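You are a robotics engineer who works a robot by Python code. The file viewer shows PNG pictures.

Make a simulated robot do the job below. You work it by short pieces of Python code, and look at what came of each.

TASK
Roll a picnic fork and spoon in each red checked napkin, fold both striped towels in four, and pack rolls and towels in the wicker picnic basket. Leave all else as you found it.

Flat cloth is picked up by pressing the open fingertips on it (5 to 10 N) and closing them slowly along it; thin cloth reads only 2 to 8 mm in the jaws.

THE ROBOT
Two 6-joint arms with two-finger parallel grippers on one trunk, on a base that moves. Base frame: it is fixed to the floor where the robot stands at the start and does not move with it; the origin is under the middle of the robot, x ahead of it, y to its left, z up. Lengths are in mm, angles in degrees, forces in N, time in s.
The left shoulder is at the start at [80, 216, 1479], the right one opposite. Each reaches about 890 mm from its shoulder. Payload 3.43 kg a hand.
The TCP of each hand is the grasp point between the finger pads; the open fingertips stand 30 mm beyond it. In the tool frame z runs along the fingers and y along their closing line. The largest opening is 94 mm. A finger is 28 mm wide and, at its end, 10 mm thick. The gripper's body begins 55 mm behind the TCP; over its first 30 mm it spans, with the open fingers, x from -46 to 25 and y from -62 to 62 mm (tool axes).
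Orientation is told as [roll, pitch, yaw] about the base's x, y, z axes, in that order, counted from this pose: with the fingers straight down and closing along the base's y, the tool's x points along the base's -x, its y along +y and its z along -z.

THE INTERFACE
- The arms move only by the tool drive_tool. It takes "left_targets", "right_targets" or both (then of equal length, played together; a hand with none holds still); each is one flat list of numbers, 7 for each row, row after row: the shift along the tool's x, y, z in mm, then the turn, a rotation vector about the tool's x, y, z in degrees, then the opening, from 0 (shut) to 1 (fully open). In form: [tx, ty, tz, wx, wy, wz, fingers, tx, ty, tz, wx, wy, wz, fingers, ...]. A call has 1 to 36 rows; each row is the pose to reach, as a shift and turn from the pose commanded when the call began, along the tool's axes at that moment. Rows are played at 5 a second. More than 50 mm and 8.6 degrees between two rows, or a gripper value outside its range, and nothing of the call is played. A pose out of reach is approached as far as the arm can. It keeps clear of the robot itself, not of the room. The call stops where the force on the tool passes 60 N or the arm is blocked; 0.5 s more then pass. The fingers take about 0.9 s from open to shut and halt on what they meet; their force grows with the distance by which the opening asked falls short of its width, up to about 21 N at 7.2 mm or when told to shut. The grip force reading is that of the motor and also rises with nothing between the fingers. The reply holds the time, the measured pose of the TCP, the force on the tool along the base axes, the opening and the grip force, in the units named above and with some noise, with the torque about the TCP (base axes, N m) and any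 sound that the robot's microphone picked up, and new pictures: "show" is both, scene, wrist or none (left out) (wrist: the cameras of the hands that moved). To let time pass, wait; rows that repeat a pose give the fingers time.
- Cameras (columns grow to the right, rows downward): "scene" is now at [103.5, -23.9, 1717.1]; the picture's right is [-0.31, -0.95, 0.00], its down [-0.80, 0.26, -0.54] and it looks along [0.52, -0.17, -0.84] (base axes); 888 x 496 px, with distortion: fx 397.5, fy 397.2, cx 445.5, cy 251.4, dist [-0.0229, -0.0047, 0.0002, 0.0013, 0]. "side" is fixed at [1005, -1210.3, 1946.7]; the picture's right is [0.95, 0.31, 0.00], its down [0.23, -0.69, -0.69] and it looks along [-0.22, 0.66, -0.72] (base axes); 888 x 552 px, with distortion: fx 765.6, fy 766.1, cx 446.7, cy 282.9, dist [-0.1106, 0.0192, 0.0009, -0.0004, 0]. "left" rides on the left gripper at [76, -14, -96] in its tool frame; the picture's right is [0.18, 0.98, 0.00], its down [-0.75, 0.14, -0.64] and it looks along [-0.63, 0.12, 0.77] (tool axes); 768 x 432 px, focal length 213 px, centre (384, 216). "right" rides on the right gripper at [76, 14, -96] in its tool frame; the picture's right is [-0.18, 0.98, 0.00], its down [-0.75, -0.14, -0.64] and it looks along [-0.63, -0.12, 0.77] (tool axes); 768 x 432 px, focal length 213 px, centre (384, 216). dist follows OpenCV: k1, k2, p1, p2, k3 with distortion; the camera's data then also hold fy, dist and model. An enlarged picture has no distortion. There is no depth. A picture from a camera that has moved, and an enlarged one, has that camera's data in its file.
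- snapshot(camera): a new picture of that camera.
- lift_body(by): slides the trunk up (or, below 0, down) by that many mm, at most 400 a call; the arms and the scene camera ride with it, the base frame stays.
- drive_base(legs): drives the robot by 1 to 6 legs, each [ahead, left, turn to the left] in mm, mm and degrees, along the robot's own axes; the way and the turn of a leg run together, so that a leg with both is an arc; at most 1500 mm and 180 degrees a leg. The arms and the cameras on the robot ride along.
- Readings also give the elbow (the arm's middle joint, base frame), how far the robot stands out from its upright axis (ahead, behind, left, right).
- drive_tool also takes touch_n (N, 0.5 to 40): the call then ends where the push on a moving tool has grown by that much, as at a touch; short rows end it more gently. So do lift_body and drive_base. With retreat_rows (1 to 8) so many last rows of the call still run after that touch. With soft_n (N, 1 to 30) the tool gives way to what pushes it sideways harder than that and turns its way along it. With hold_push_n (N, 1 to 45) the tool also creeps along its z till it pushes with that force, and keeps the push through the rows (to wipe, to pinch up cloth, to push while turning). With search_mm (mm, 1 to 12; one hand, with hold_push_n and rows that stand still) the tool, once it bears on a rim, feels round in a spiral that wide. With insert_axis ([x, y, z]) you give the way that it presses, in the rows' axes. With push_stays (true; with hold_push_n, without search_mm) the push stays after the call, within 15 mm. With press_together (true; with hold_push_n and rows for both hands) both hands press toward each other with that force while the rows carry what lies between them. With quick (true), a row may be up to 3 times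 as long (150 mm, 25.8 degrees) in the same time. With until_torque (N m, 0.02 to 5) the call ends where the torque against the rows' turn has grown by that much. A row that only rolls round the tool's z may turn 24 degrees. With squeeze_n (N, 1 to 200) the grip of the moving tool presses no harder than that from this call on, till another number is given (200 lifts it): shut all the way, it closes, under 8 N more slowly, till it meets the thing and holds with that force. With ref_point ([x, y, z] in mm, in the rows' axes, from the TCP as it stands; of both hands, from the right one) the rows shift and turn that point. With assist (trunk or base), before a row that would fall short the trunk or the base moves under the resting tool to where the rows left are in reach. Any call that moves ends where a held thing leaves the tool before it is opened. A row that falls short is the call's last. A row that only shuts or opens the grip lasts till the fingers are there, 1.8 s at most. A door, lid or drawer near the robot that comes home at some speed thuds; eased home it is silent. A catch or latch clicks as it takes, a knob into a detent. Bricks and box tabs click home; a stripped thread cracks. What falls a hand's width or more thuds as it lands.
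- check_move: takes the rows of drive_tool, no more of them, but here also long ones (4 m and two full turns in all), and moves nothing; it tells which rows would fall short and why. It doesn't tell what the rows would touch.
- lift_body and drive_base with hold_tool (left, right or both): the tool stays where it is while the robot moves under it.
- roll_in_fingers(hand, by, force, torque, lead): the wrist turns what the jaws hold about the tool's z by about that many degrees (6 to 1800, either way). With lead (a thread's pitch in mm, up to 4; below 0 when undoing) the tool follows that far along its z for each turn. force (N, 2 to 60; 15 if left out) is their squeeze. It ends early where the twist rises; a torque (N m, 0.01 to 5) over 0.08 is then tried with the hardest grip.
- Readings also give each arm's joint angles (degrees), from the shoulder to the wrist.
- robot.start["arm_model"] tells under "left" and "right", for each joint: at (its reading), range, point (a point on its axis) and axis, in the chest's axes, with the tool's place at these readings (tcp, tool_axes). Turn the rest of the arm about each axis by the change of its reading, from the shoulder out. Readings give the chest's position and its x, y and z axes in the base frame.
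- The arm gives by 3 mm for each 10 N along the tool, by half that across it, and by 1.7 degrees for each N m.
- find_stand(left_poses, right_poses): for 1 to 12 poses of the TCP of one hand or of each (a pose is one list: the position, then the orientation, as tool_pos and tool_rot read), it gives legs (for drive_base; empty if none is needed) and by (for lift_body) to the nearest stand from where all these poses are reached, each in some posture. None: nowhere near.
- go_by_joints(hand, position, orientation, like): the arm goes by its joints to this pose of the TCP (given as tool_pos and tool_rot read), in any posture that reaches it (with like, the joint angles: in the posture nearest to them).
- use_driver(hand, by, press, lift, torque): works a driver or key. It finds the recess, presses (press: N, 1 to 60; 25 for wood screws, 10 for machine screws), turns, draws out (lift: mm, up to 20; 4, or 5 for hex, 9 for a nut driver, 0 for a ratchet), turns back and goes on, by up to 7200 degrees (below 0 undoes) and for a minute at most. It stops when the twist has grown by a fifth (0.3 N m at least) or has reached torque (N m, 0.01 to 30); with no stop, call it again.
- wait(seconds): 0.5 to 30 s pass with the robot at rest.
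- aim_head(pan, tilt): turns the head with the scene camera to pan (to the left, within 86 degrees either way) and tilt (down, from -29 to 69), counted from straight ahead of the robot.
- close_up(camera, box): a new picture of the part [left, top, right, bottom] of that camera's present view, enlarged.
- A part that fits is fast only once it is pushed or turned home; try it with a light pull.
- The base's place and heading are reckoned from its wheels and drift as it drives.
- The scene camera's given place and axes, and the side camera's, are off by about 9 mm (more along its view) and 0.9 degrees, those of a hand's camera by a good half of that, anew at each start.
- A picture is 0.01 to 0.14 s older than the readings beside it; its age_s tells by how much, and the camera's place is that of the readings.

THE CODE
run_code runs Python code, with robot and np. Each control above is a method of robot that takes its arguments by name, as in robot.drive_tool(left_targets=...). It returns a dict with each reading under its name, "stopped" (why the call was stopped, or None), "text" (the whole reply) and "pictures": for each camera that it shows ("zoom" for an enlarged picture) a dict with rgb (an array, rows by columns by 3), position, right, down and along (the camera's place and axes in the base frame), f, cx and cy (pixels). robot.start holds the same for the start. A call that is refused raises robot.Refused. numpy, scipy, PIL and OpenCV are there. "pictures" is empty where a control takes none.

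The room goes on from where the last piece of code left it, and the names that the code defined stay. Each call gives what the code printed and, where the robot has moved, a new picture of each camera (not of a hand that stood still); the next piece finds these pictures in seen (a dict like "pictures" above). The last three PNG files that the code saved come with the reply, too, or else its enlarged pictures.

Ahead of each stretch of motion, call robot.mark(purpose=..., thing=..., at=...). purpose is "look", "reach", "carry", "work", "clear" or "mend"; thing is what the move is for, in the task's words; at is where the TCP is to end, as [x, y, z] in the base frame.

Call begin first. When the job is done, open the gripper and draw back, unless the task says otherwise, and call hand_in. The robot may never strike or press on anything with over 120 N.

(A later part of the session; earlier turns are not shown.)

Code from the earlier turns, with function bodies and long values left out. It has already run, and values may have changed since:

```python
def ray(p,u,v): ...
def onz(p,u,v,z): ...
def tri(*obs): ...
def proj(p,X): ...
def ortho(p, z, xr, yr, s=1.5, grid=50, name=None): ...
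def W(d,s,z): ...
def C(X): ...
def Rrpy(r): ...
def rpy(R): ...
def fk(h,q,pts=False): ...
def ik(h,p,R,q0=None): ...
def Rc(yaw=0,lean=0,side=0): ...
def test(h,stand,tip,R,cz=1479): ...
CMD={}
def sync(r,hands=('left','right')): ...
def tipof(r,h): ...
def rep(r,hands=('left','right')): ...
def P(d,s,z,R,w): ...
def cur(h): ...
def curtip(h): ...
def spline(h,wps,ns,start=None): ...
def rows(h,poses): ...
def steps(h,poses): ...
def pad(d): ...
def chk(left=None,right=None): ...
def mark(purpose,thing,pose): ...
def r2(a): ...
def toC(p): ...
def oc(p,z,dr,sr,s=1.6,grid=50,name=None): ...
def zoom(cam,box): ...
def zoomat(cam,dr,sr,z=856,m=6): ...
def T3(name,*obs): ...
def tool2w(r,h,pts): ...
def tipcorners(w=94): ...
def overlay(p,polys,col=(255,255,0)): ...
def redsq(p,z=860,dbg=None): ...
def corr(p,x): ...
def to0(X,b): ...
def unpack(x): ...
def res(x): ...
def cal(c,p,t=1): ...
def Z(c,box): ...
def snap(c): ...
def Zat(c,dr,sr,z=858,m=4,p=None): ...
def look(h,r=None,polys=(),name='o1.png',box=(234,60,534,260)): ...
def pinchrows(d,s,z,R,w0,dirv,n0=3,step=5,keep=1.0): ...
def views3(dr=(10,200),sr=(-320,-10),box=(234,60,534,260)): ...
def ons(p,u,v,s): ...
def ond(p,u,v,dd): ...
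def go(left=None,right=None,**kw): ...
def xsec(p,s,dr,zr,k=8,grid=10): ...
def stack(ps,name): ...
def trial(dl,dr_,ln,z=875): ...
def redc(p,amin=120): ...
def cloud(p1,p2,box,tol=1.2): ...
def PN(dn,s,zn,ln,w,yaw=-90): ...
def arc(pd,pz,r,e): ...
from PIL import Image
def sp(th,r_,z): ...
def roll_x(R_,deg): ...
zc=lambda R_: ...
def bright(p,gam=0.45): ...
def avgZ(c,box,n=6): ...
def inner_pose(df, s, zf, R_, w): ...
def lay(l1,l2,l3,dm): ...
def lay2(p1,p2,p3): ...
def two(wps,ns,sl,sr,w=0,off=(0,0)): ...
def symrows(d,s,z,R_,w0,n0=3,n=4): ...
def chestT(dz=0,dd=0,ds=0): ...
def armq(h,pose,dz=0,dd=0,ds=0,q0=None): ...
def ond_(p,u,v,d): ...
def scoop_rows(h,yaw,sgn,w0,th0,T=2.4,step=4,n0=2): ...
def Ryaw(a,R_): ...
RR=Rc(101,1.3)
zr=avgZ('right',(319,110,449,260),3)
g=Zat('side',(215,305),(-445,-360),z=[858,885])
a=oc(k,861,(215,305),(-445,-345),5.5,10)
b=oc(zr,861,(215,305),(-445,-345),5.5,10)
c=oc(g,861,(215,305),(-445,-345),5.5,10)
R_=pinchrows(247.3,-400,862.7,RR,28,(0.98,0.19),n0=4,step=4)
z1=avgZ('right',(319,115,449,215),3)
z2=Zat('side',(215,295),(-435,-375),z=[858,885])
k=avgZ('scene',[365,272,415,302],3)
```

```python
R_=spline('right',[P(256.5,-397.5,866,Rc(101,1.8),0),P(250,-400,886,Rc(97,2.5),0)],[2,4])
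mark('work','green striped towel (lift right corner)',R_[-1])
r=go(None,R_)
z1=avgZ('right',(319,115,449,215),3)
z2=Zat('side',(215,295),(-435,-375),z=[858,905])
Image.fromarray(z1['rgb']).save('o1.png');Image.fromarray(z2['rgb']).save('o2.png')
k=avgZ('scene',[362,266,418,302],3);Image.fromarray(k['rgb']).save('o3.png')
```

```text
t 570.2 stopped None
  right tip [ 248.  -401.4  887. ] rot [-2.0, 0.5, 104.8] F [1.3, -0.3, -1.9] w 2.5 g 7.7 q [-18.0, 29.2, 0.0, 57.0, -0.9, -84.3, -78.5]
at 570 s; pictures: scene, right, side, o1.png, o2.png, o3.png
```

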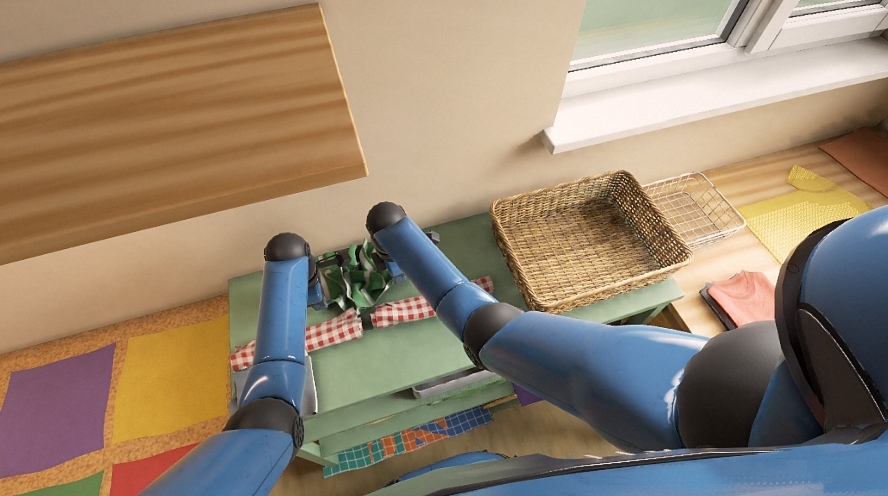

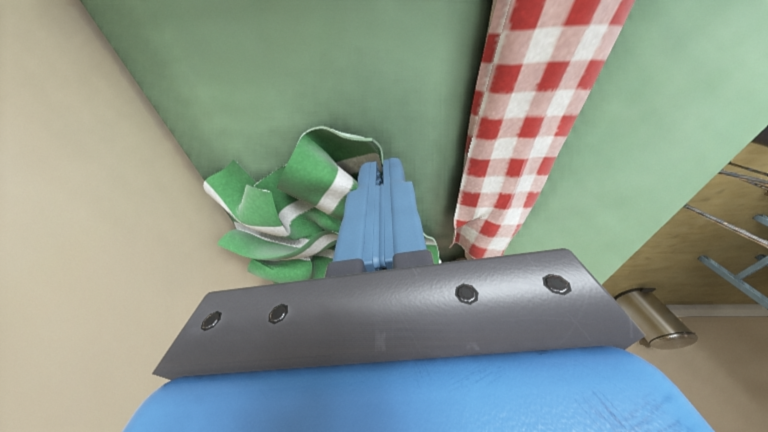

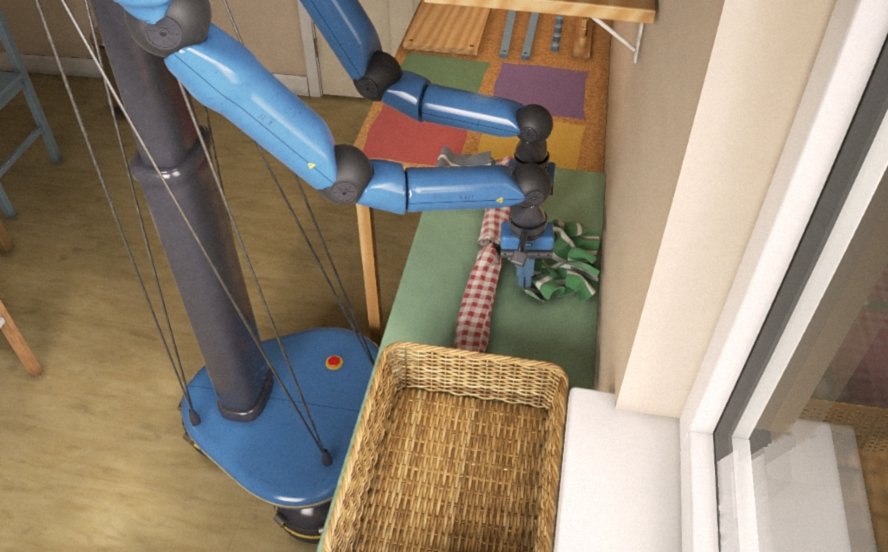

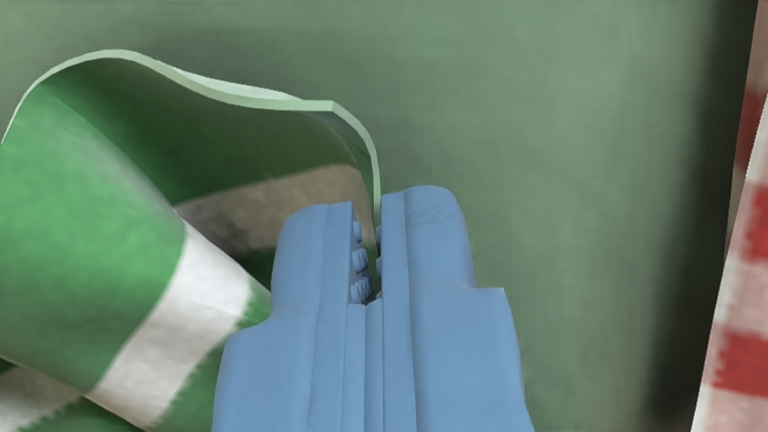

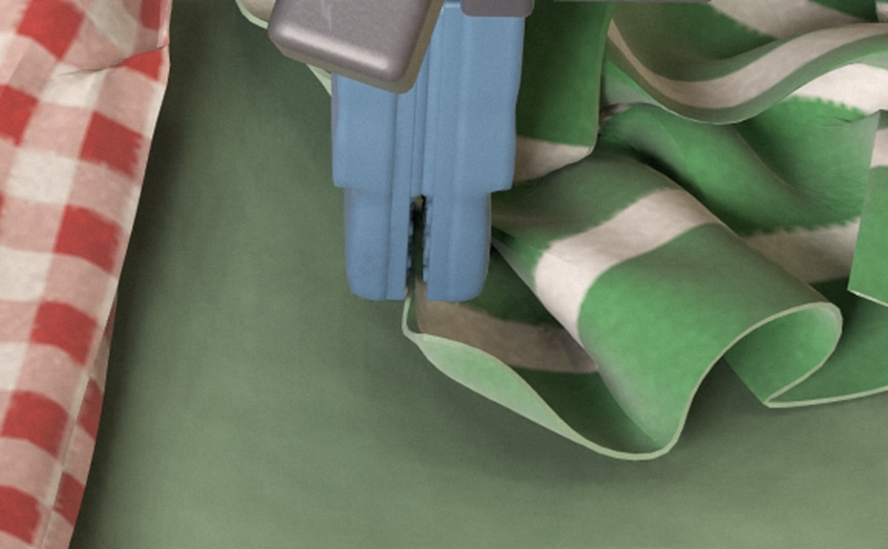

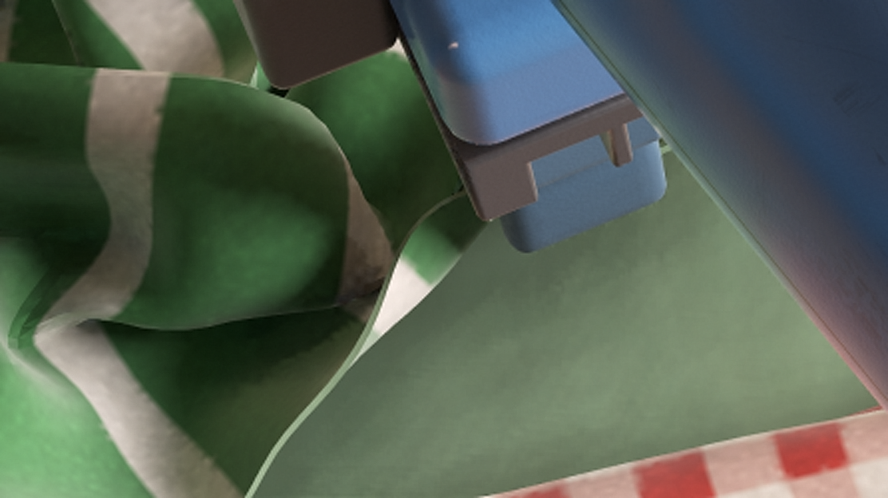

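```python
L=spline('left',[P(240,-211,1000,Rc(90,10),0),P(238,-211,1070,Rc(90,28),0),P(228,-211,1150,Rc(90,47),0)],[5,4,5])
R_=spline('right',[P(242,-432,1000,Rc(90,10),0),P(238,-462,1070,Rc(90,28),0),P(228,-492,1150,Rc(90,47),0)],[5,4,5])
c=chk(L,R_)
if 'every row is in reach' in c['text']:
    mark('work','green striped towel (lift and spread)',L[-1])
    r=go(L,R_)
    k=Zat('scene',(150,300),(-560,-170),z=[860,1160]);Image.fromarray(k['rgb']).save('o1.png')
    g=Zat('side',(150,330),(-560,-170),z=[860,1160]);Image.fromarray(g['rgb']).save('o2.png')
    Image.fromarray(np.hstack([Z('left',(284,90,484,240))['rgb'],Z('right',(284,90,484,240))['rgb']])).save('o3.png')
```

```text
{'left': (14, (np.float64(25.5), np.float64(4.5))), 'right': (14, (np.float64(26.0), np.float64(4.5)))} every row is in reach
t 573.5 stopped None
  left tip [ 226.9 -210.4 1150.7] rot [-46.8, 0.2, 97.6] F [0.9, -0.4, -1.4] w 2.0 g 21.1 q [-13.8, 4.9, 0.0, 128.4, -9.4, -87.2, 99.7]
  right tip [ 227.4 -492.6 1151.2] rot [-46.7, 0.0, 98.0] F [-2.4, -2.1, 0.3] w 2.5 g 8.1 q [-12.7, 4.5, 0.0, 129.0, -9.4, -87.6, -80.6]
at 575 s; pictures: scene, right, left, side, o1.png, o2.png, o3.png
```

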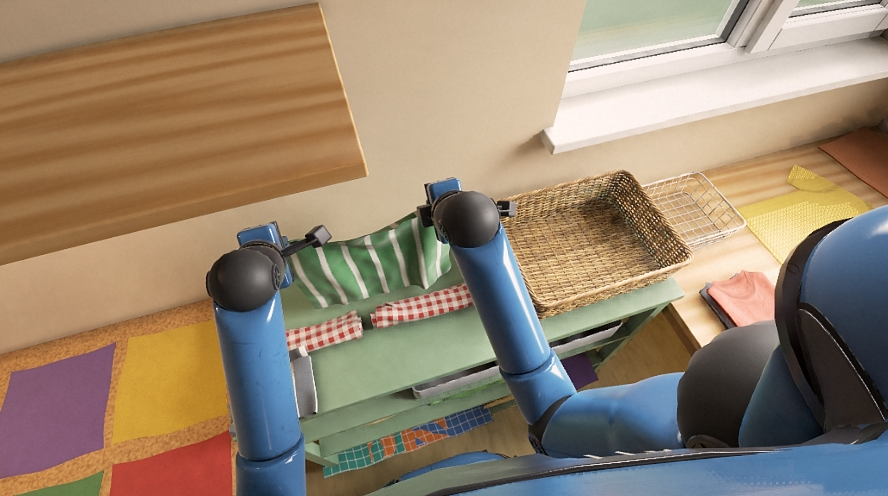

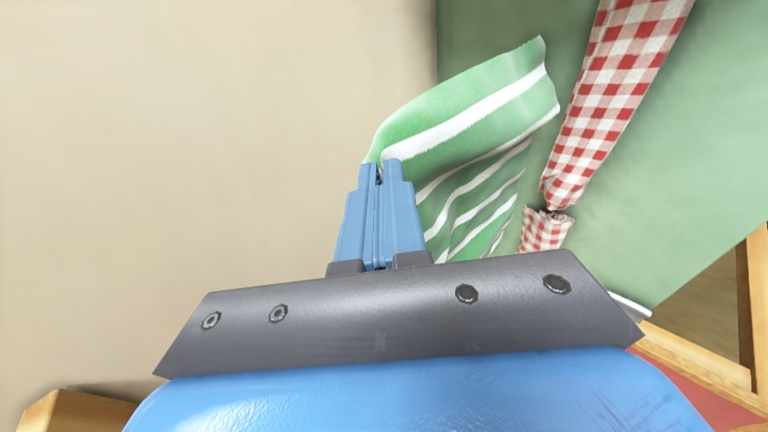

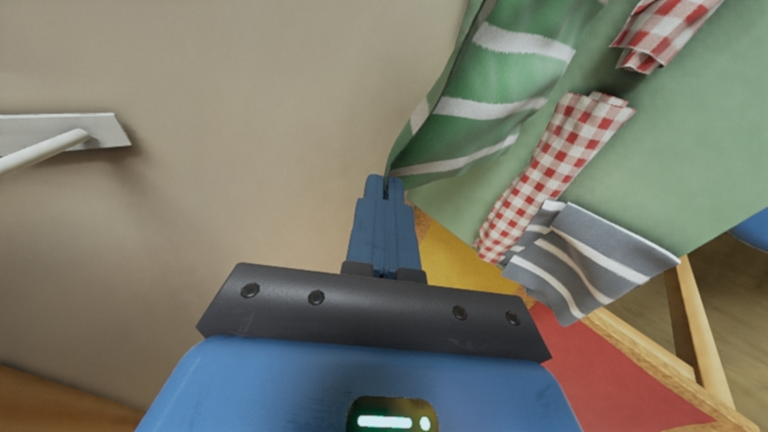

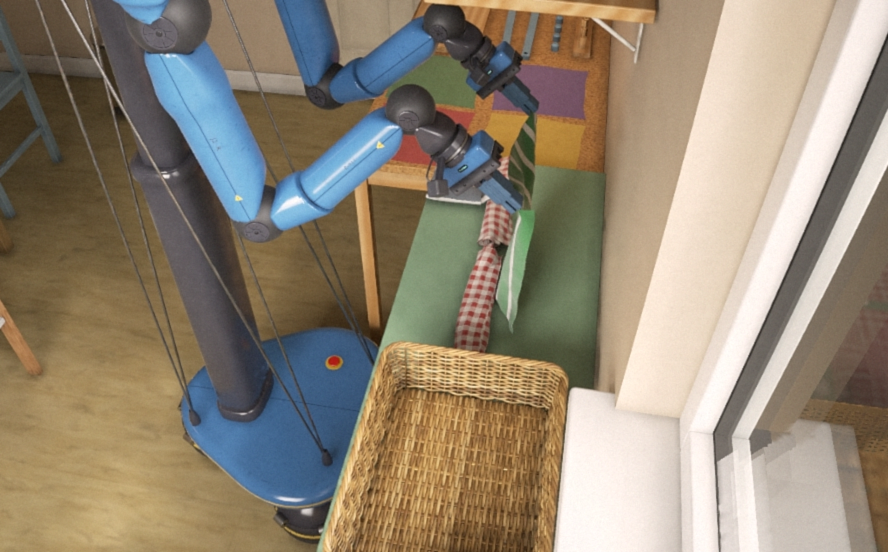

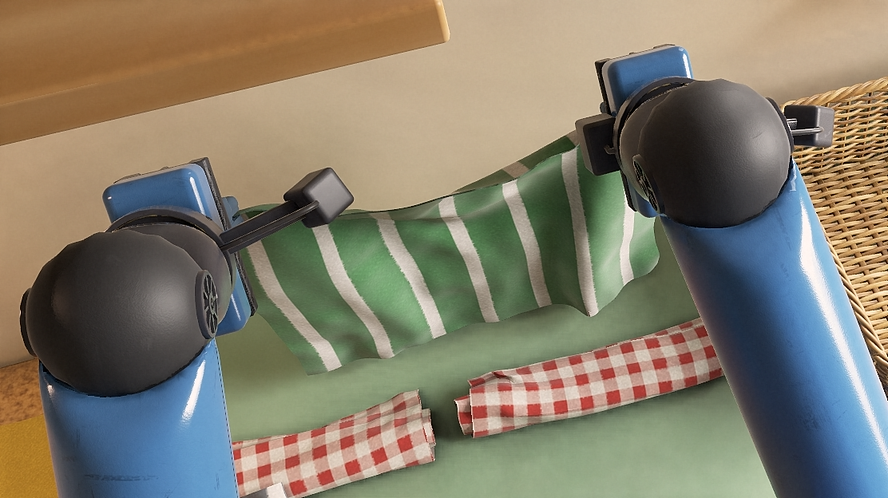

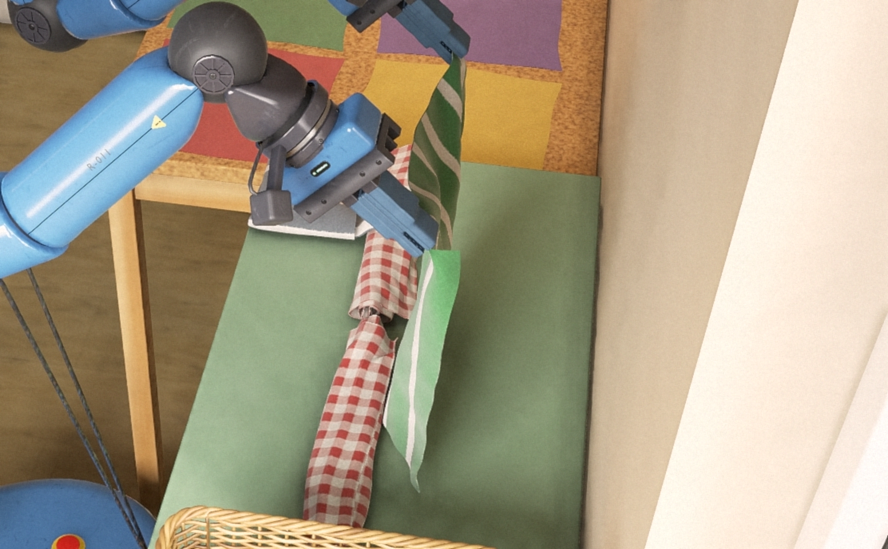

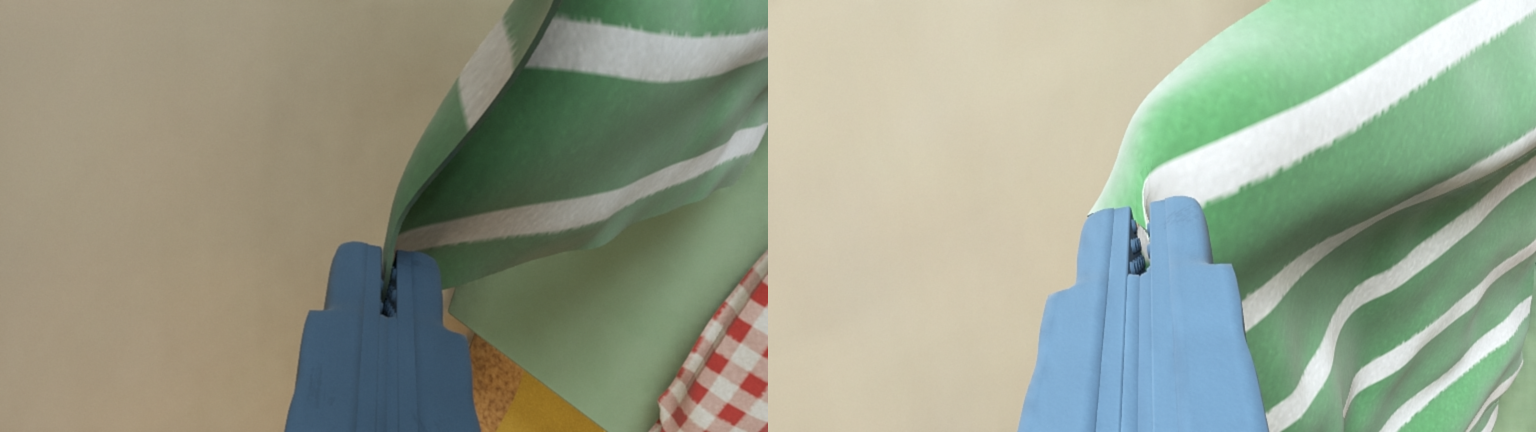

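```python
g1=Zat('side',(205,275),(-540,-470),z=[1110,1170]);Image.fromarray(g1['rgb']).save('o1.png')
pr=snap('right');pl=snap('left');sc=snap('scene');sd=snap('side')
zr=Z('right',(330,10,600,270));zl=Z('left',(360,0,640,220))
Image.fromarray(zr['rgb']).save('o2.png');Image.fromarray(zl['rgb']).save('o3.png')
T3('BR corner',(g,420,491),(pr,541,36))
T3('BR corner',(g,420,491),(k,660,262))
T3('bulge',(k,590,316),(pr,560,110))
```

```text
BR corner [ 243.2 -527.3  874.7] [0.7, 0.7]
BR corner [ 248.9 -533.6  888.2] [5.9, 5.9]
bulge [ 202.5 -454.8  906.5] [7.6, 7.6]
at 577 s; pictures: o1.png, o2.png, o3.png
```

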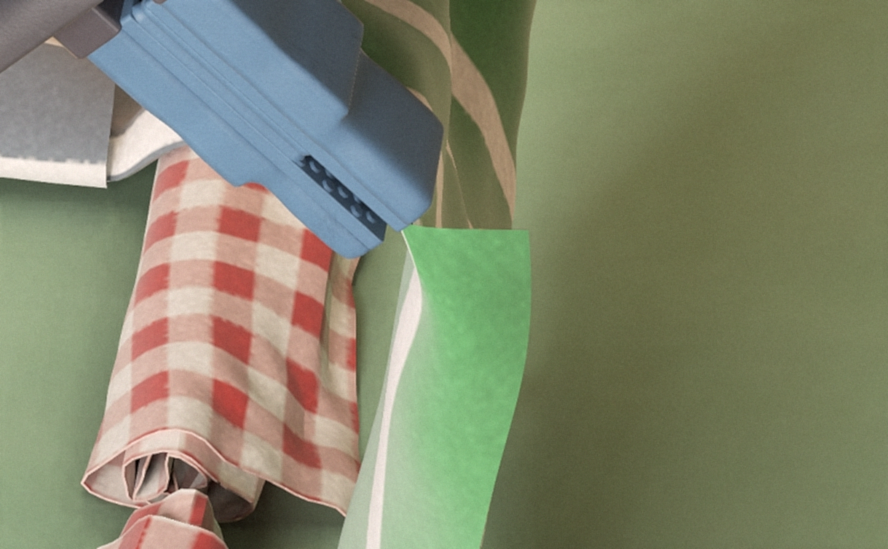

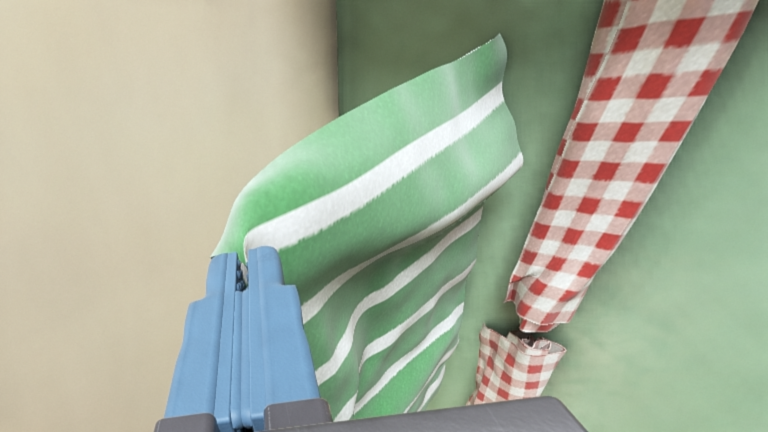

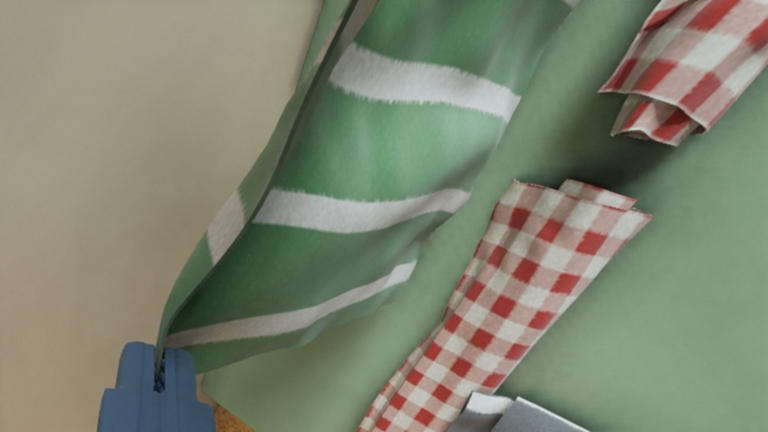

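```python
T3('s1',(k,332,368),(zl,414,270))
T3('s2',(k,386,356),(zl,468,198))
T3('s3',(k,438,335),(zl,516,107))
T3('s6',(k,590,316),(zr,521,160))
T3('s7',(k,627,281),(zr,502,92))
T3('s5',(k,545,305),(zr,482,213))
T3('s4',(k,491,321),(zr,474,264))
T3('s7 side',(g,409,462),(zr,502,92))
T3('s6 side',(g,386,426),(zr,521,160))
for (d,z,ln) in [(228,1175,52),(200,1175,50),(165,1175,48),(165,1180,52),(132,1165,45),(132,1165,48),(132,1150,42)]:
    a=armq('left',P(d,-211,z,Rc(90,ln),0));b=armq('right',P(d,-503,z,Rc(90,ln),0))
    print(d,z,ln,np.round(a[0]),np.round(a[1],1),np.round(a[2][-2]),np.round(b[0]),np.round(b[1],1))
print([ (j['range']) for j in robot.start['arm_model']['right']['joints']] if 'joints' in robot.start['arm_model']['right'] else robot.start['arm_model']['right'].keys())
```

```text
s1 [ 226.8 -224.6  910.5] [0.7, 0.7]
s2 [ 218.3 -272.1  920.7] [0.5, 0.5]
s3 [ 221.  -316.8  925.3] [1.8, 1.8]
s6 [ 217.9 -454.6  884.7] [3.6, 3.6]
s7 [ 241.4 -498.4  886.1] [4.7, 4.7]
s5 [ 232.5 -417.4  899. ] [4.5, 4.5]
s4 [ 232.  -367.5  894.9] [6.1, 6.1]
s7 side [ 232.9 -503.9  890.2] [3.5, 3.5]
s6 side [ 207.5 -462.6  892.7] [6.0, 6.0]
228 1175 52 [-15.   4.   0. 131. -11. -84. 100.] 0.0 [  43. -211. 1320.] [-11.   3.   0. 132.  -9. -84. -82.] 0.0
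200 1175 50 [-16.   2.   0. 136. -12. -88. 100.] 0.0 [  20. -211. 1326.] [-12.   1.   0. 137. -10. -88. -81.] 0.0
165 1175 48 [-17.  -2.   0. 141. -13. -93. 101.] 0.0 [ -10. -211. 1332.] [-14.  -3.   0. 142. -11. -92. -81.] 0.0
165 1180 52 [-18.  -4.   0. 142. -14. -87. 102.] 0.0 [ -20. -211. 1325.] [-14.  -5.   0. 143. -12. -87. -80.] 0.0
132 1165 45 [-19.  -5.   0. 145. -13. -96. 102.] 0.0 [ -34. -211. 1331.] [-15.  -6.   0. 146. -11. -95. -80.] 0.0
132 1165 48 [-20.  -8.   0. 145. -14. -91. 103.] 0.0 [ -43. -211. 1322.] [-16.  -9.   0. 146. -12. -90. -79.] 0.0
132 1150 42 [-18.  -5.   0. 143. -12. -97. 102.] 0.0 [ -25. -211. 1325.] [-15.  -6.   0. 144. -10. -97. -80.] 0.0
dict_keys(['at', 'range', 'point', 'axis', 'slides', 'tcp', 'tool_axes'])
at 577 s; pictures: none, as the robot has not moved
```

```python
print(robot.start['arm_model']['right']['range'])
L=spline('left',[P(205,-211,1165,Rc(90,49),0),P(160,-211,1165,Rc(90,46),0),P(128,-211,1148,Rc(90,41),0),P(126,-211,1128,Rc(90,36),0)],[3,3,3,3])
R_=spline('right',[P(205,-500,1180,Rc(90,53),0),P(158,-501,1180,Rc(90,50),0),P(124,-501,1165,Rc(90,46),0),P(120,-501,1144,Rc(90,40),0)],[3,3,3,3])
c=chk(L,R_)
print([np.round(armq('right',p)[0][3]) for p in R_])
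```

```text
[[-107.0, 107.0], [-66.0, 124.0], [0.0, 0.0], [2.0, 147.0], [-164.0, 164.0], [-115.0, 115.0], [-172.0, 172.0]]
{'left': (12, (np.float64(16.3), np.float64(1.7))), 'right': (12, (np.float64(17.1), np.float64(2.0)))} every row is in reach
[np.float64(131.0), np.float64(134.0), np.float64(137.0), np.float64(139.0), np.float64(141.0), np.float64(144.0), np.float64(146.0), np.float64(147.0), np.float64(147.0), np.float64(146.0), np.float64(146.0), np.float64(144.0)]
at 577 s; pictures: scene, side
```

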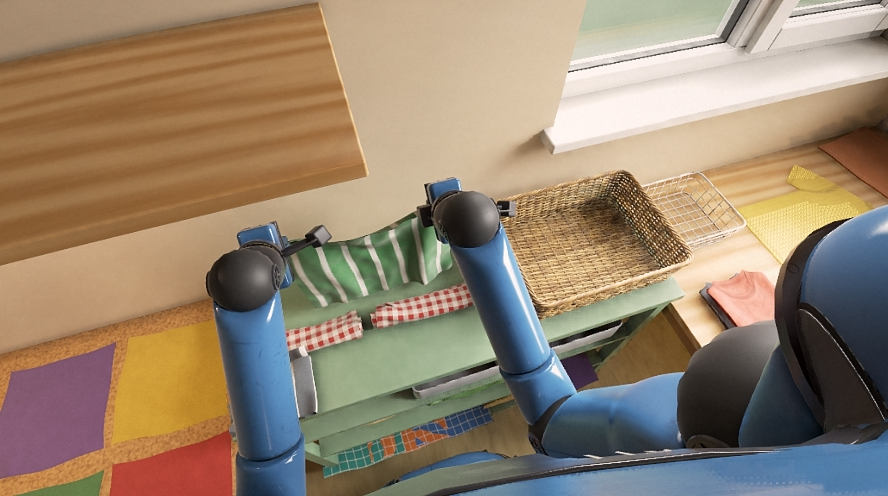

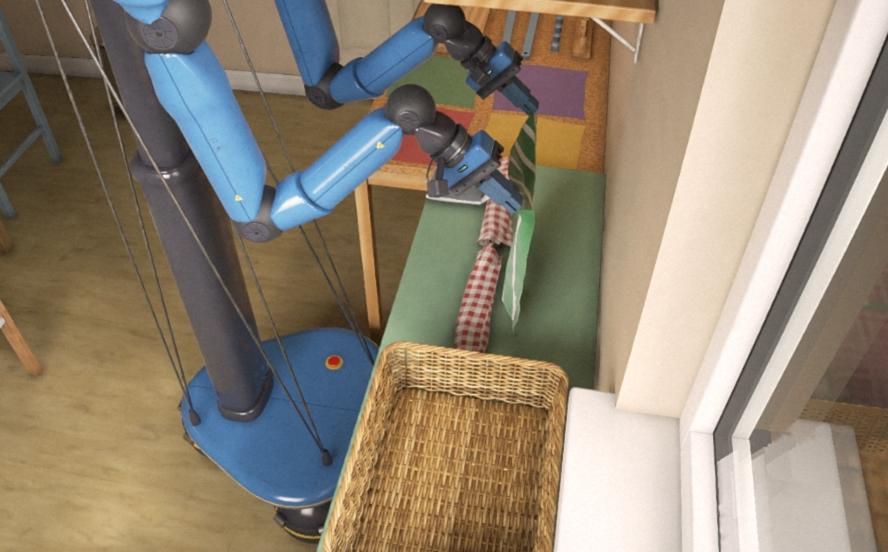

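```python
L=spline('left',[P(205,-211,1163,Rc(90,48),0),P(162,-211,1162,Rc(90,45),0),P(131,-211,1143,Rc(90,39),0),P(126,-211,1126,Rc(90,35),0)],[3,3,3,3])
R_=spline('right',[P(205,-500,1178,Rc(90,51),0),P(161,-501,1177,Rc(90,47),0),P(128,-501,1158,Rc(90,41),0),P(120,-501,1141,Rc(90,37),0)],[3,3,3,3])
c=chk(L,R_)
print([int(armq('right',p)[0][3]) for p in R_],[int(armq('right',p)[0][5]) for p in R_])
if 'every row is in reach' in c['text']:
    mark('work','green striped towel (bring over the front strip)',L[-1])
    r=go(L,R_)
    k=Zat('scene',(60,200),(-560,-170),z=[860,1000]);Image.fromarray(k['rgb']).save('o1.png')
    g=Zat('side',(60,230),(-560,-170),z=[860,1160]);Image.fromarray(g['rgb']).save('o2.png')
    zr=Z('right',(330,10,600,270));zl=Z('left',(360,0,640,220))
    Image.fromarray(np.hstack([zl['rgb'],zr['rgb']])).save('o3.png')
```

```text
{'left': (12, (np.float64(15.5), np.float64(2.0))), 'right': (12, (np.float64(15.7), np.float64(2.0)))} every row is in reach
[131, 133, 136, 138, 140, 142, 143, 144, 144, 144, 144, 143] [-87, -88, -87, -89, -92, -94, -97, -98, -100, -100, -101, -102]
t 579.6 stopped None
  left tip [ 125.4 -210.7 1126.6] rot [-35.1, 0.0, 97.8] F [-0.8, 0.1, -2.2] w 2.0 g 20.9 q [-17.4, -3.4, 0.0, 139.8, -9.9, -102.2, 101.8]
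  right tip [ 120.  -501.3 1142.5] rot [-36.6, 0.1, 97.9] F [-1.0, -1.7, 1.4] w 2.5 g 9.0 q [-14.9, -4.3, 0.0, 143.6, -9.3, -103.6, -79.9]
at 581 s; pictures: scene, right, left, side, o1.png, o2.png, o3.png
```

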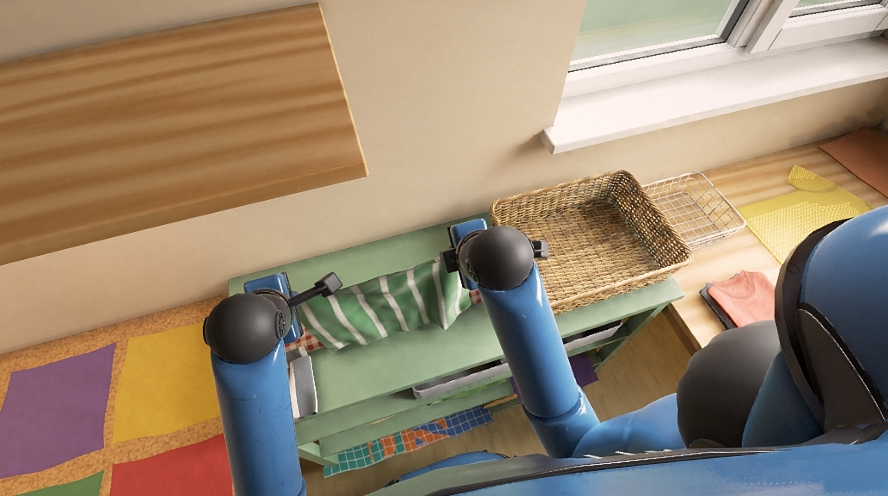

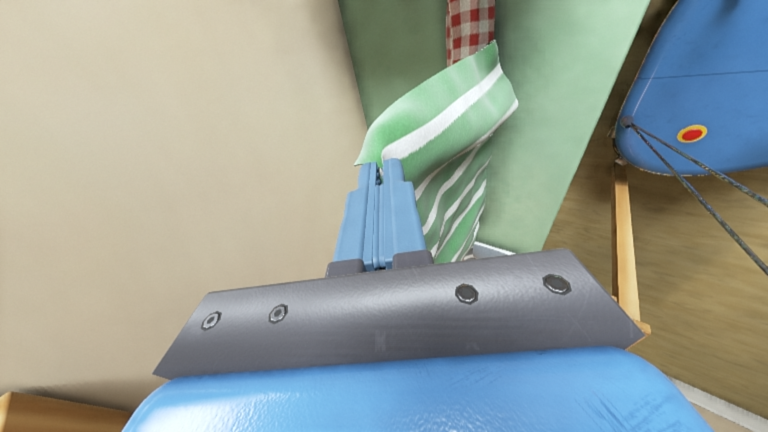

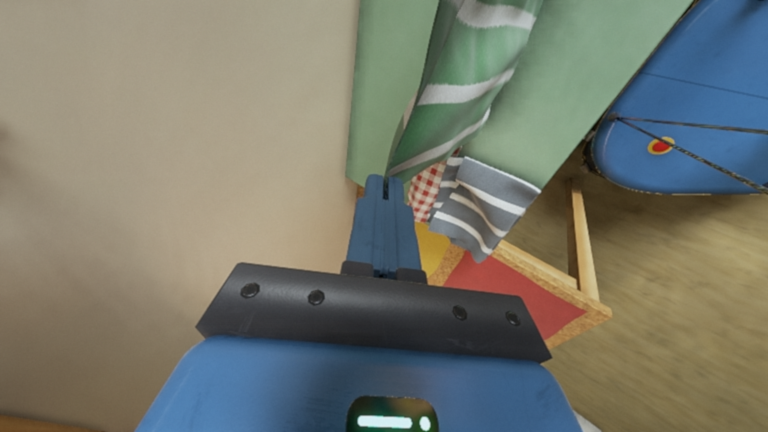

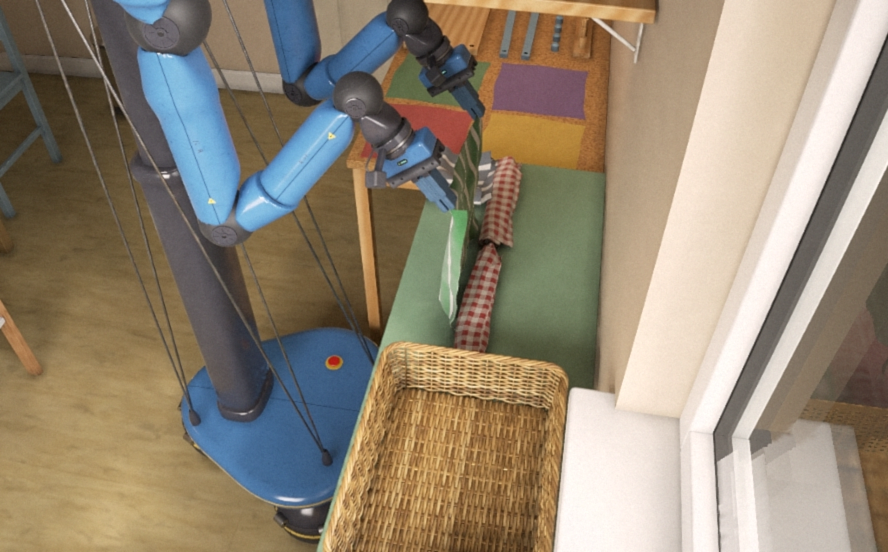

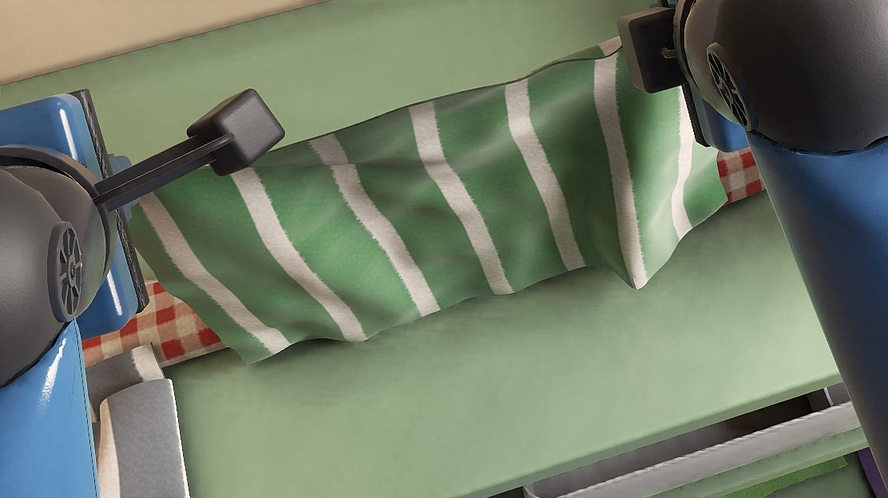

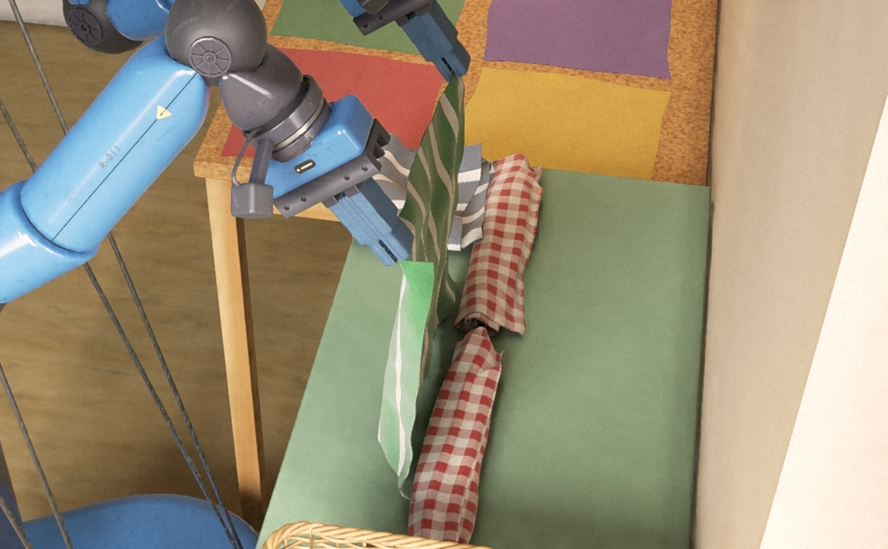

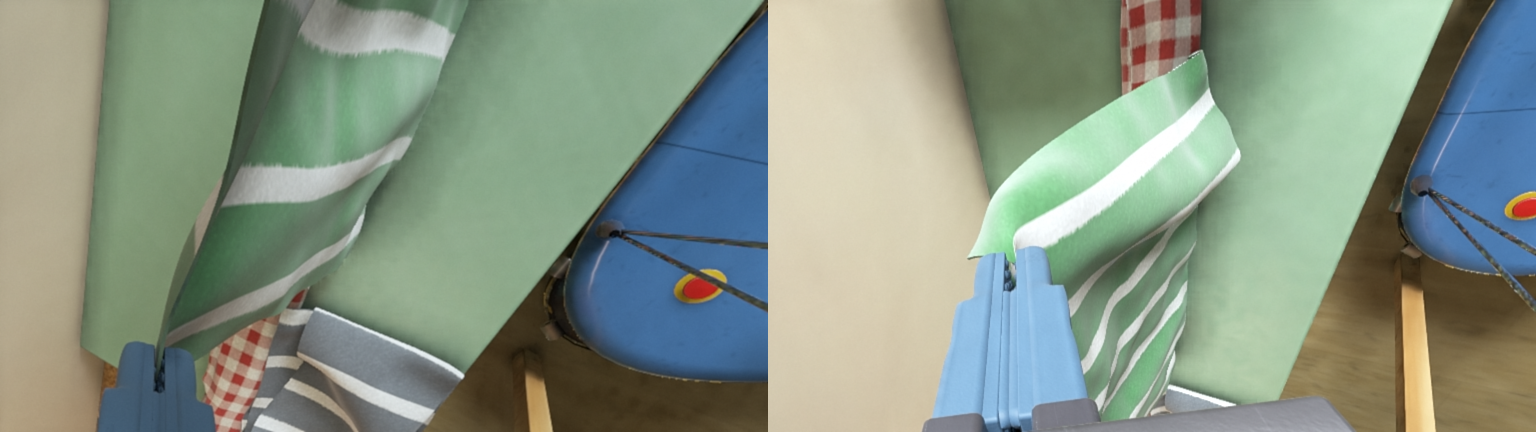

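```python
wp=[(116,1112,33),(92,1101,30),(58,1072,24),(25,1028,15),(-3,989,8)]
L=spline('left',[P(d,-211,z,Rc(90,ln),0) for d,z,ln in wp],[2,2,3,3,3])
R_=spline('right',[P(d-2,-502,z+dz,Rc(90,ln+1.5),0) for (d,z,ln),dz in zip(wp,[14,13,12,11,10])],[2,2,3,3,3])
c=chk(L,R_)
if 'every row is in reach' in c['text']:
    mark('work','green striped towel (lay the lower half)',L[-1])
    r=go(L,R_)
    k=Zat('scene',(-20,170),(-570,-170),z=[860,990]);Image.fromarray(k['rgb']).save('o1.png')
    g=Zat('side',(-20,200),(-570,-170),z=[860,1000]);Image.fromarray(g['rgb']).save('o2.png')
    Image.fromarray(oc(k,862,(-20,200),(-580,-160),2.2,20)).save('o3.png')
```

```text
{'left': (13, (np.float64(17.9), np.float64(3.0))), 'right': (13, (np.float64(18.1), np.float64(3.0)))} every row is in reach
t 583.7 stopped None
  left tip [  -4.4 -210.9  989.1] rot [-8.0, 0.2, 97.9] F [-1.4, -0.2, -1.8] w 2.0 g 21.2 q [-19.1, -16.6, 0.0, 131.7, -2.5, -107.3, 107.8]
  right tip [  -6.  -502.8 1001.2] rot [-9.2, -0.1, 97.9] F [0.4, -1.7, -0.9] w 2.5 g 8.6 q [-16.0, -18.2, 0.0, 135.1, -2.6, -107.9, -74.6]
at 584 s; pictures: scene, right, left, side, o1.png, o2.png, o3.png
```

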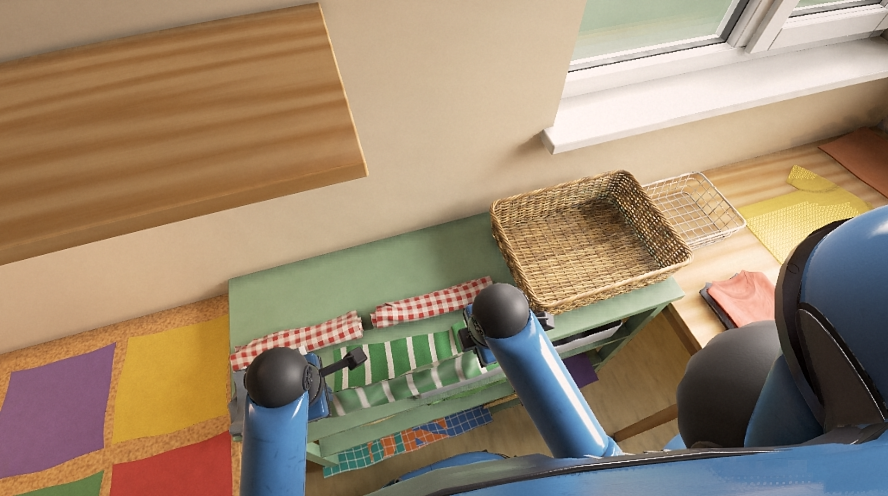

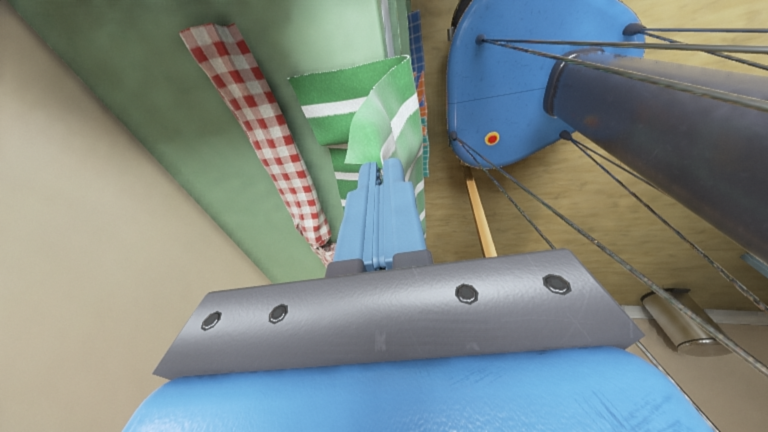

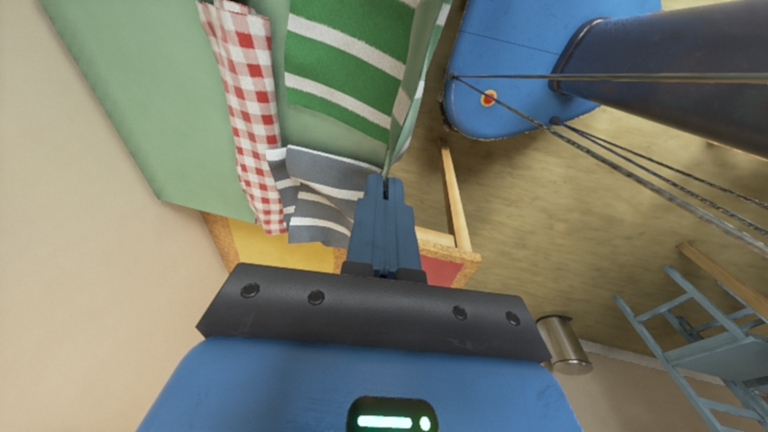

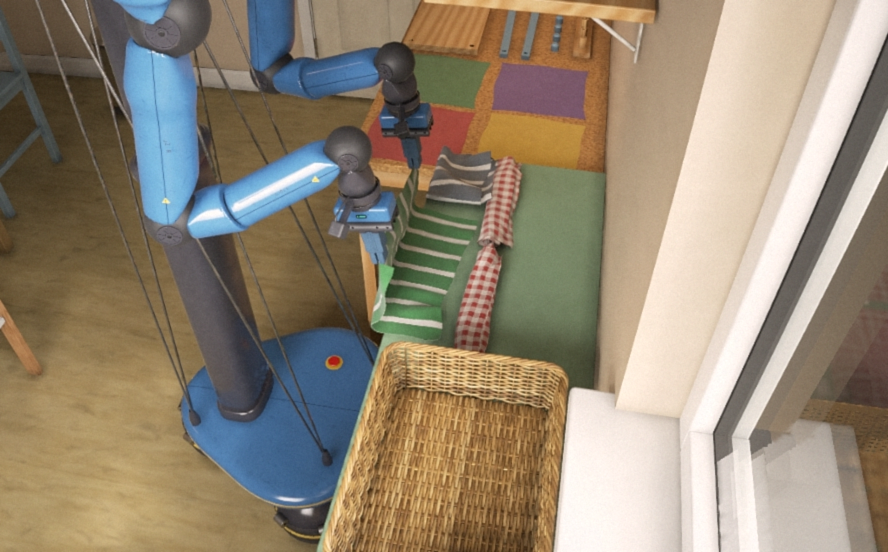

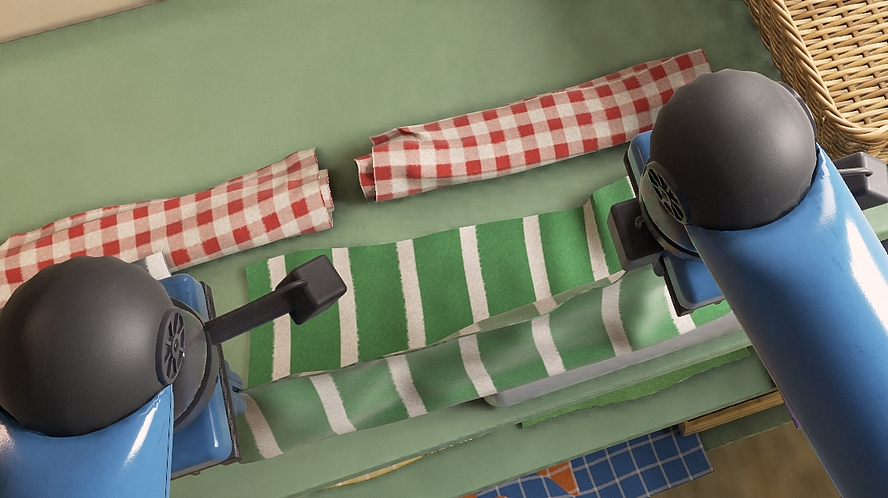

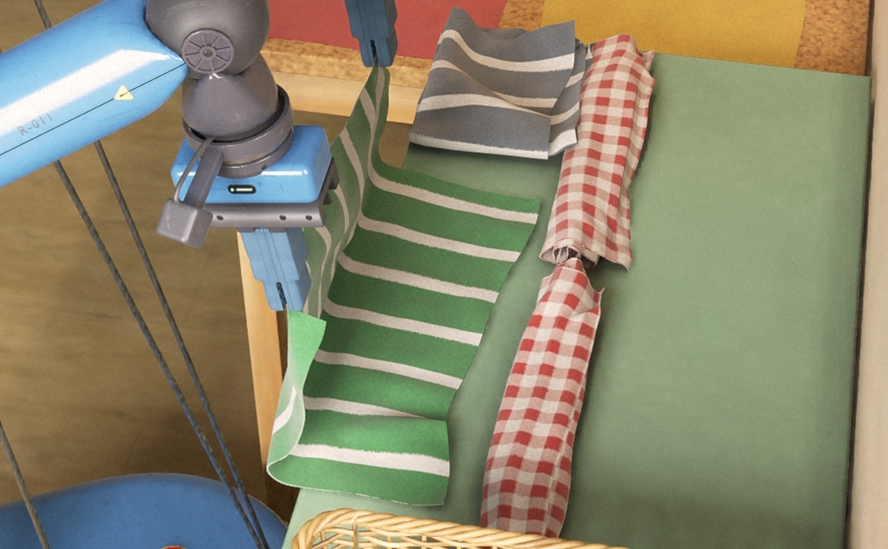

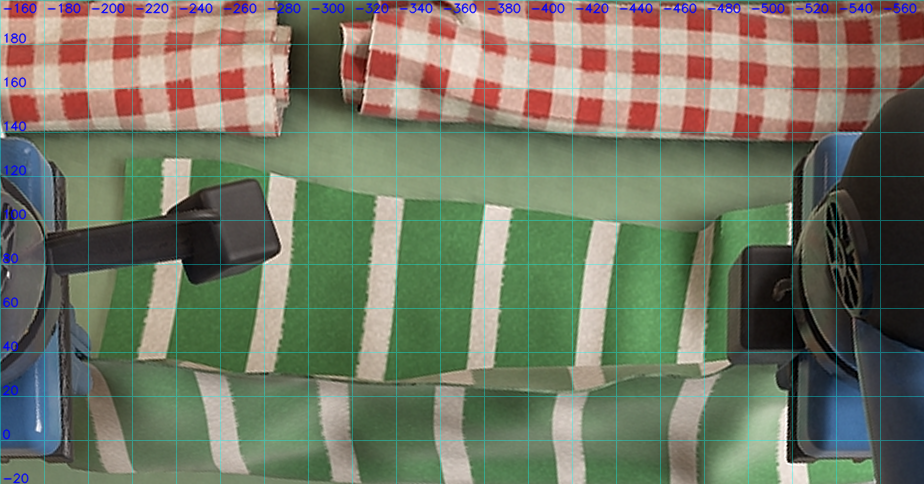

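```python
pl=snap('left');pr=snap('right')
zl=Zat('left',(-30,150),(-330,-195),z=[860,870]);zr=Zat('right',(-30,150),(-575,-440),z=[860,870])
a=oc(zl,862,(-40,160),(-340,-180),3,20);b=oc(zr,862,(-40,160),(-590,-430),3,20)
Image.fromarray(np.hstack([a,b])).save('o1.png')
Image.fromarray(oc(g,862,(-40,200),(-600,-160),2.2,20)).save('o2.png')
```

```text
at 584 s; pictures: o1.png, o2.png
```

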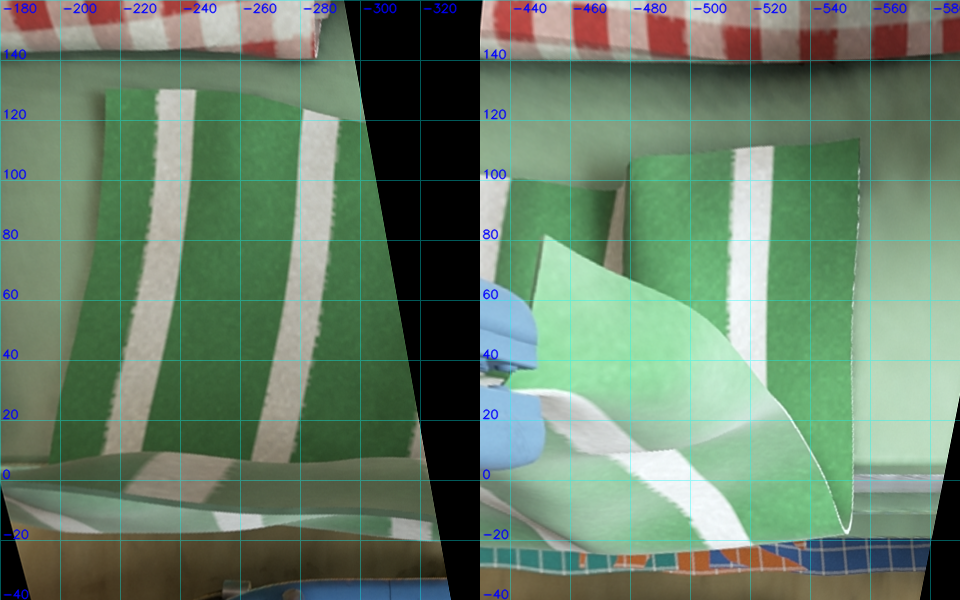

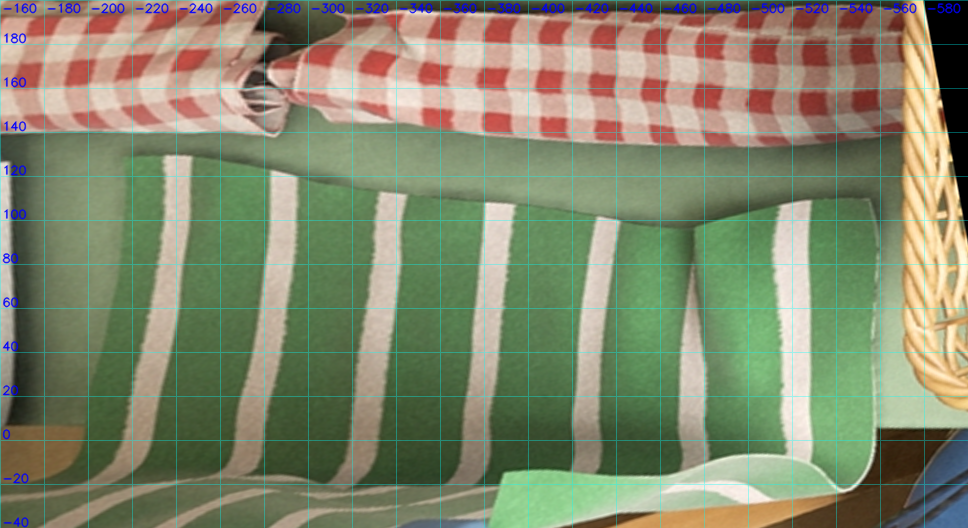

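```python
L=spline('left',[P(24,-217,970,Rc(90,5),0),P(58,-227,946,Rc(89,-1),0),P(85,-236,918,Rc(88,-10),0)],[2,3,3])
R_=spline('right',[P(18,-508,978,Rc(88,6),0),P(50,-518,951,Rc(85,-1),0),P(76,-527,921,Rc(82,-10),0)],[2,3,3])
c=chk(L,R_)
if 'every row is in reach' in c['text']:
    mark('work','green striped towel (first fold)',L[-1])
    r=go(L,R_)
    k=Zat('scene',(-20,170),(-590,-190),z=[860,930]);Image.fromarray(k['rgb']).save('o1.png')
    g=Zat('side',(-30,150),(-570,-400),z=[860,930]);Image.fromarray(g['rgb']).save('o2.png')
    zr=Z('right',(250,40,520,240));zl=Z('left',(250,40,520,240))
    Image.fromarray(np.hstack([zl['rgb'],zr['rgb']])).save('o3.png')
```

```text
{'left': (8, (np.float64(17.9), np.float64(3.0))), 'right': (8, (np.float64(16.8), np.float64(3.2)))} every row is in reach
t 586.3 stopped None
  left tip [  84.  -235.7  919. ] rot [9.8, 0.3, 95.6] F [0.0, -1.0, -1.1] w 2.0 g 21.4 q [-15.2, 6.6, 0.0, 95.0, 2.6, -111.1, 103.3]
  right tip [  75.3 -528.1  923.5] rot [10.3, 1.6, 90.1] F [-0.6, -0.2, -1.9] w 2.3 g 8.0 q [-5.4, 3.4, 0.0, 99.6, 1.0, -113.4, -76.0]
at 587 s; pictures: scene, right, left, side, o1.png, o2.png, o3.png
```

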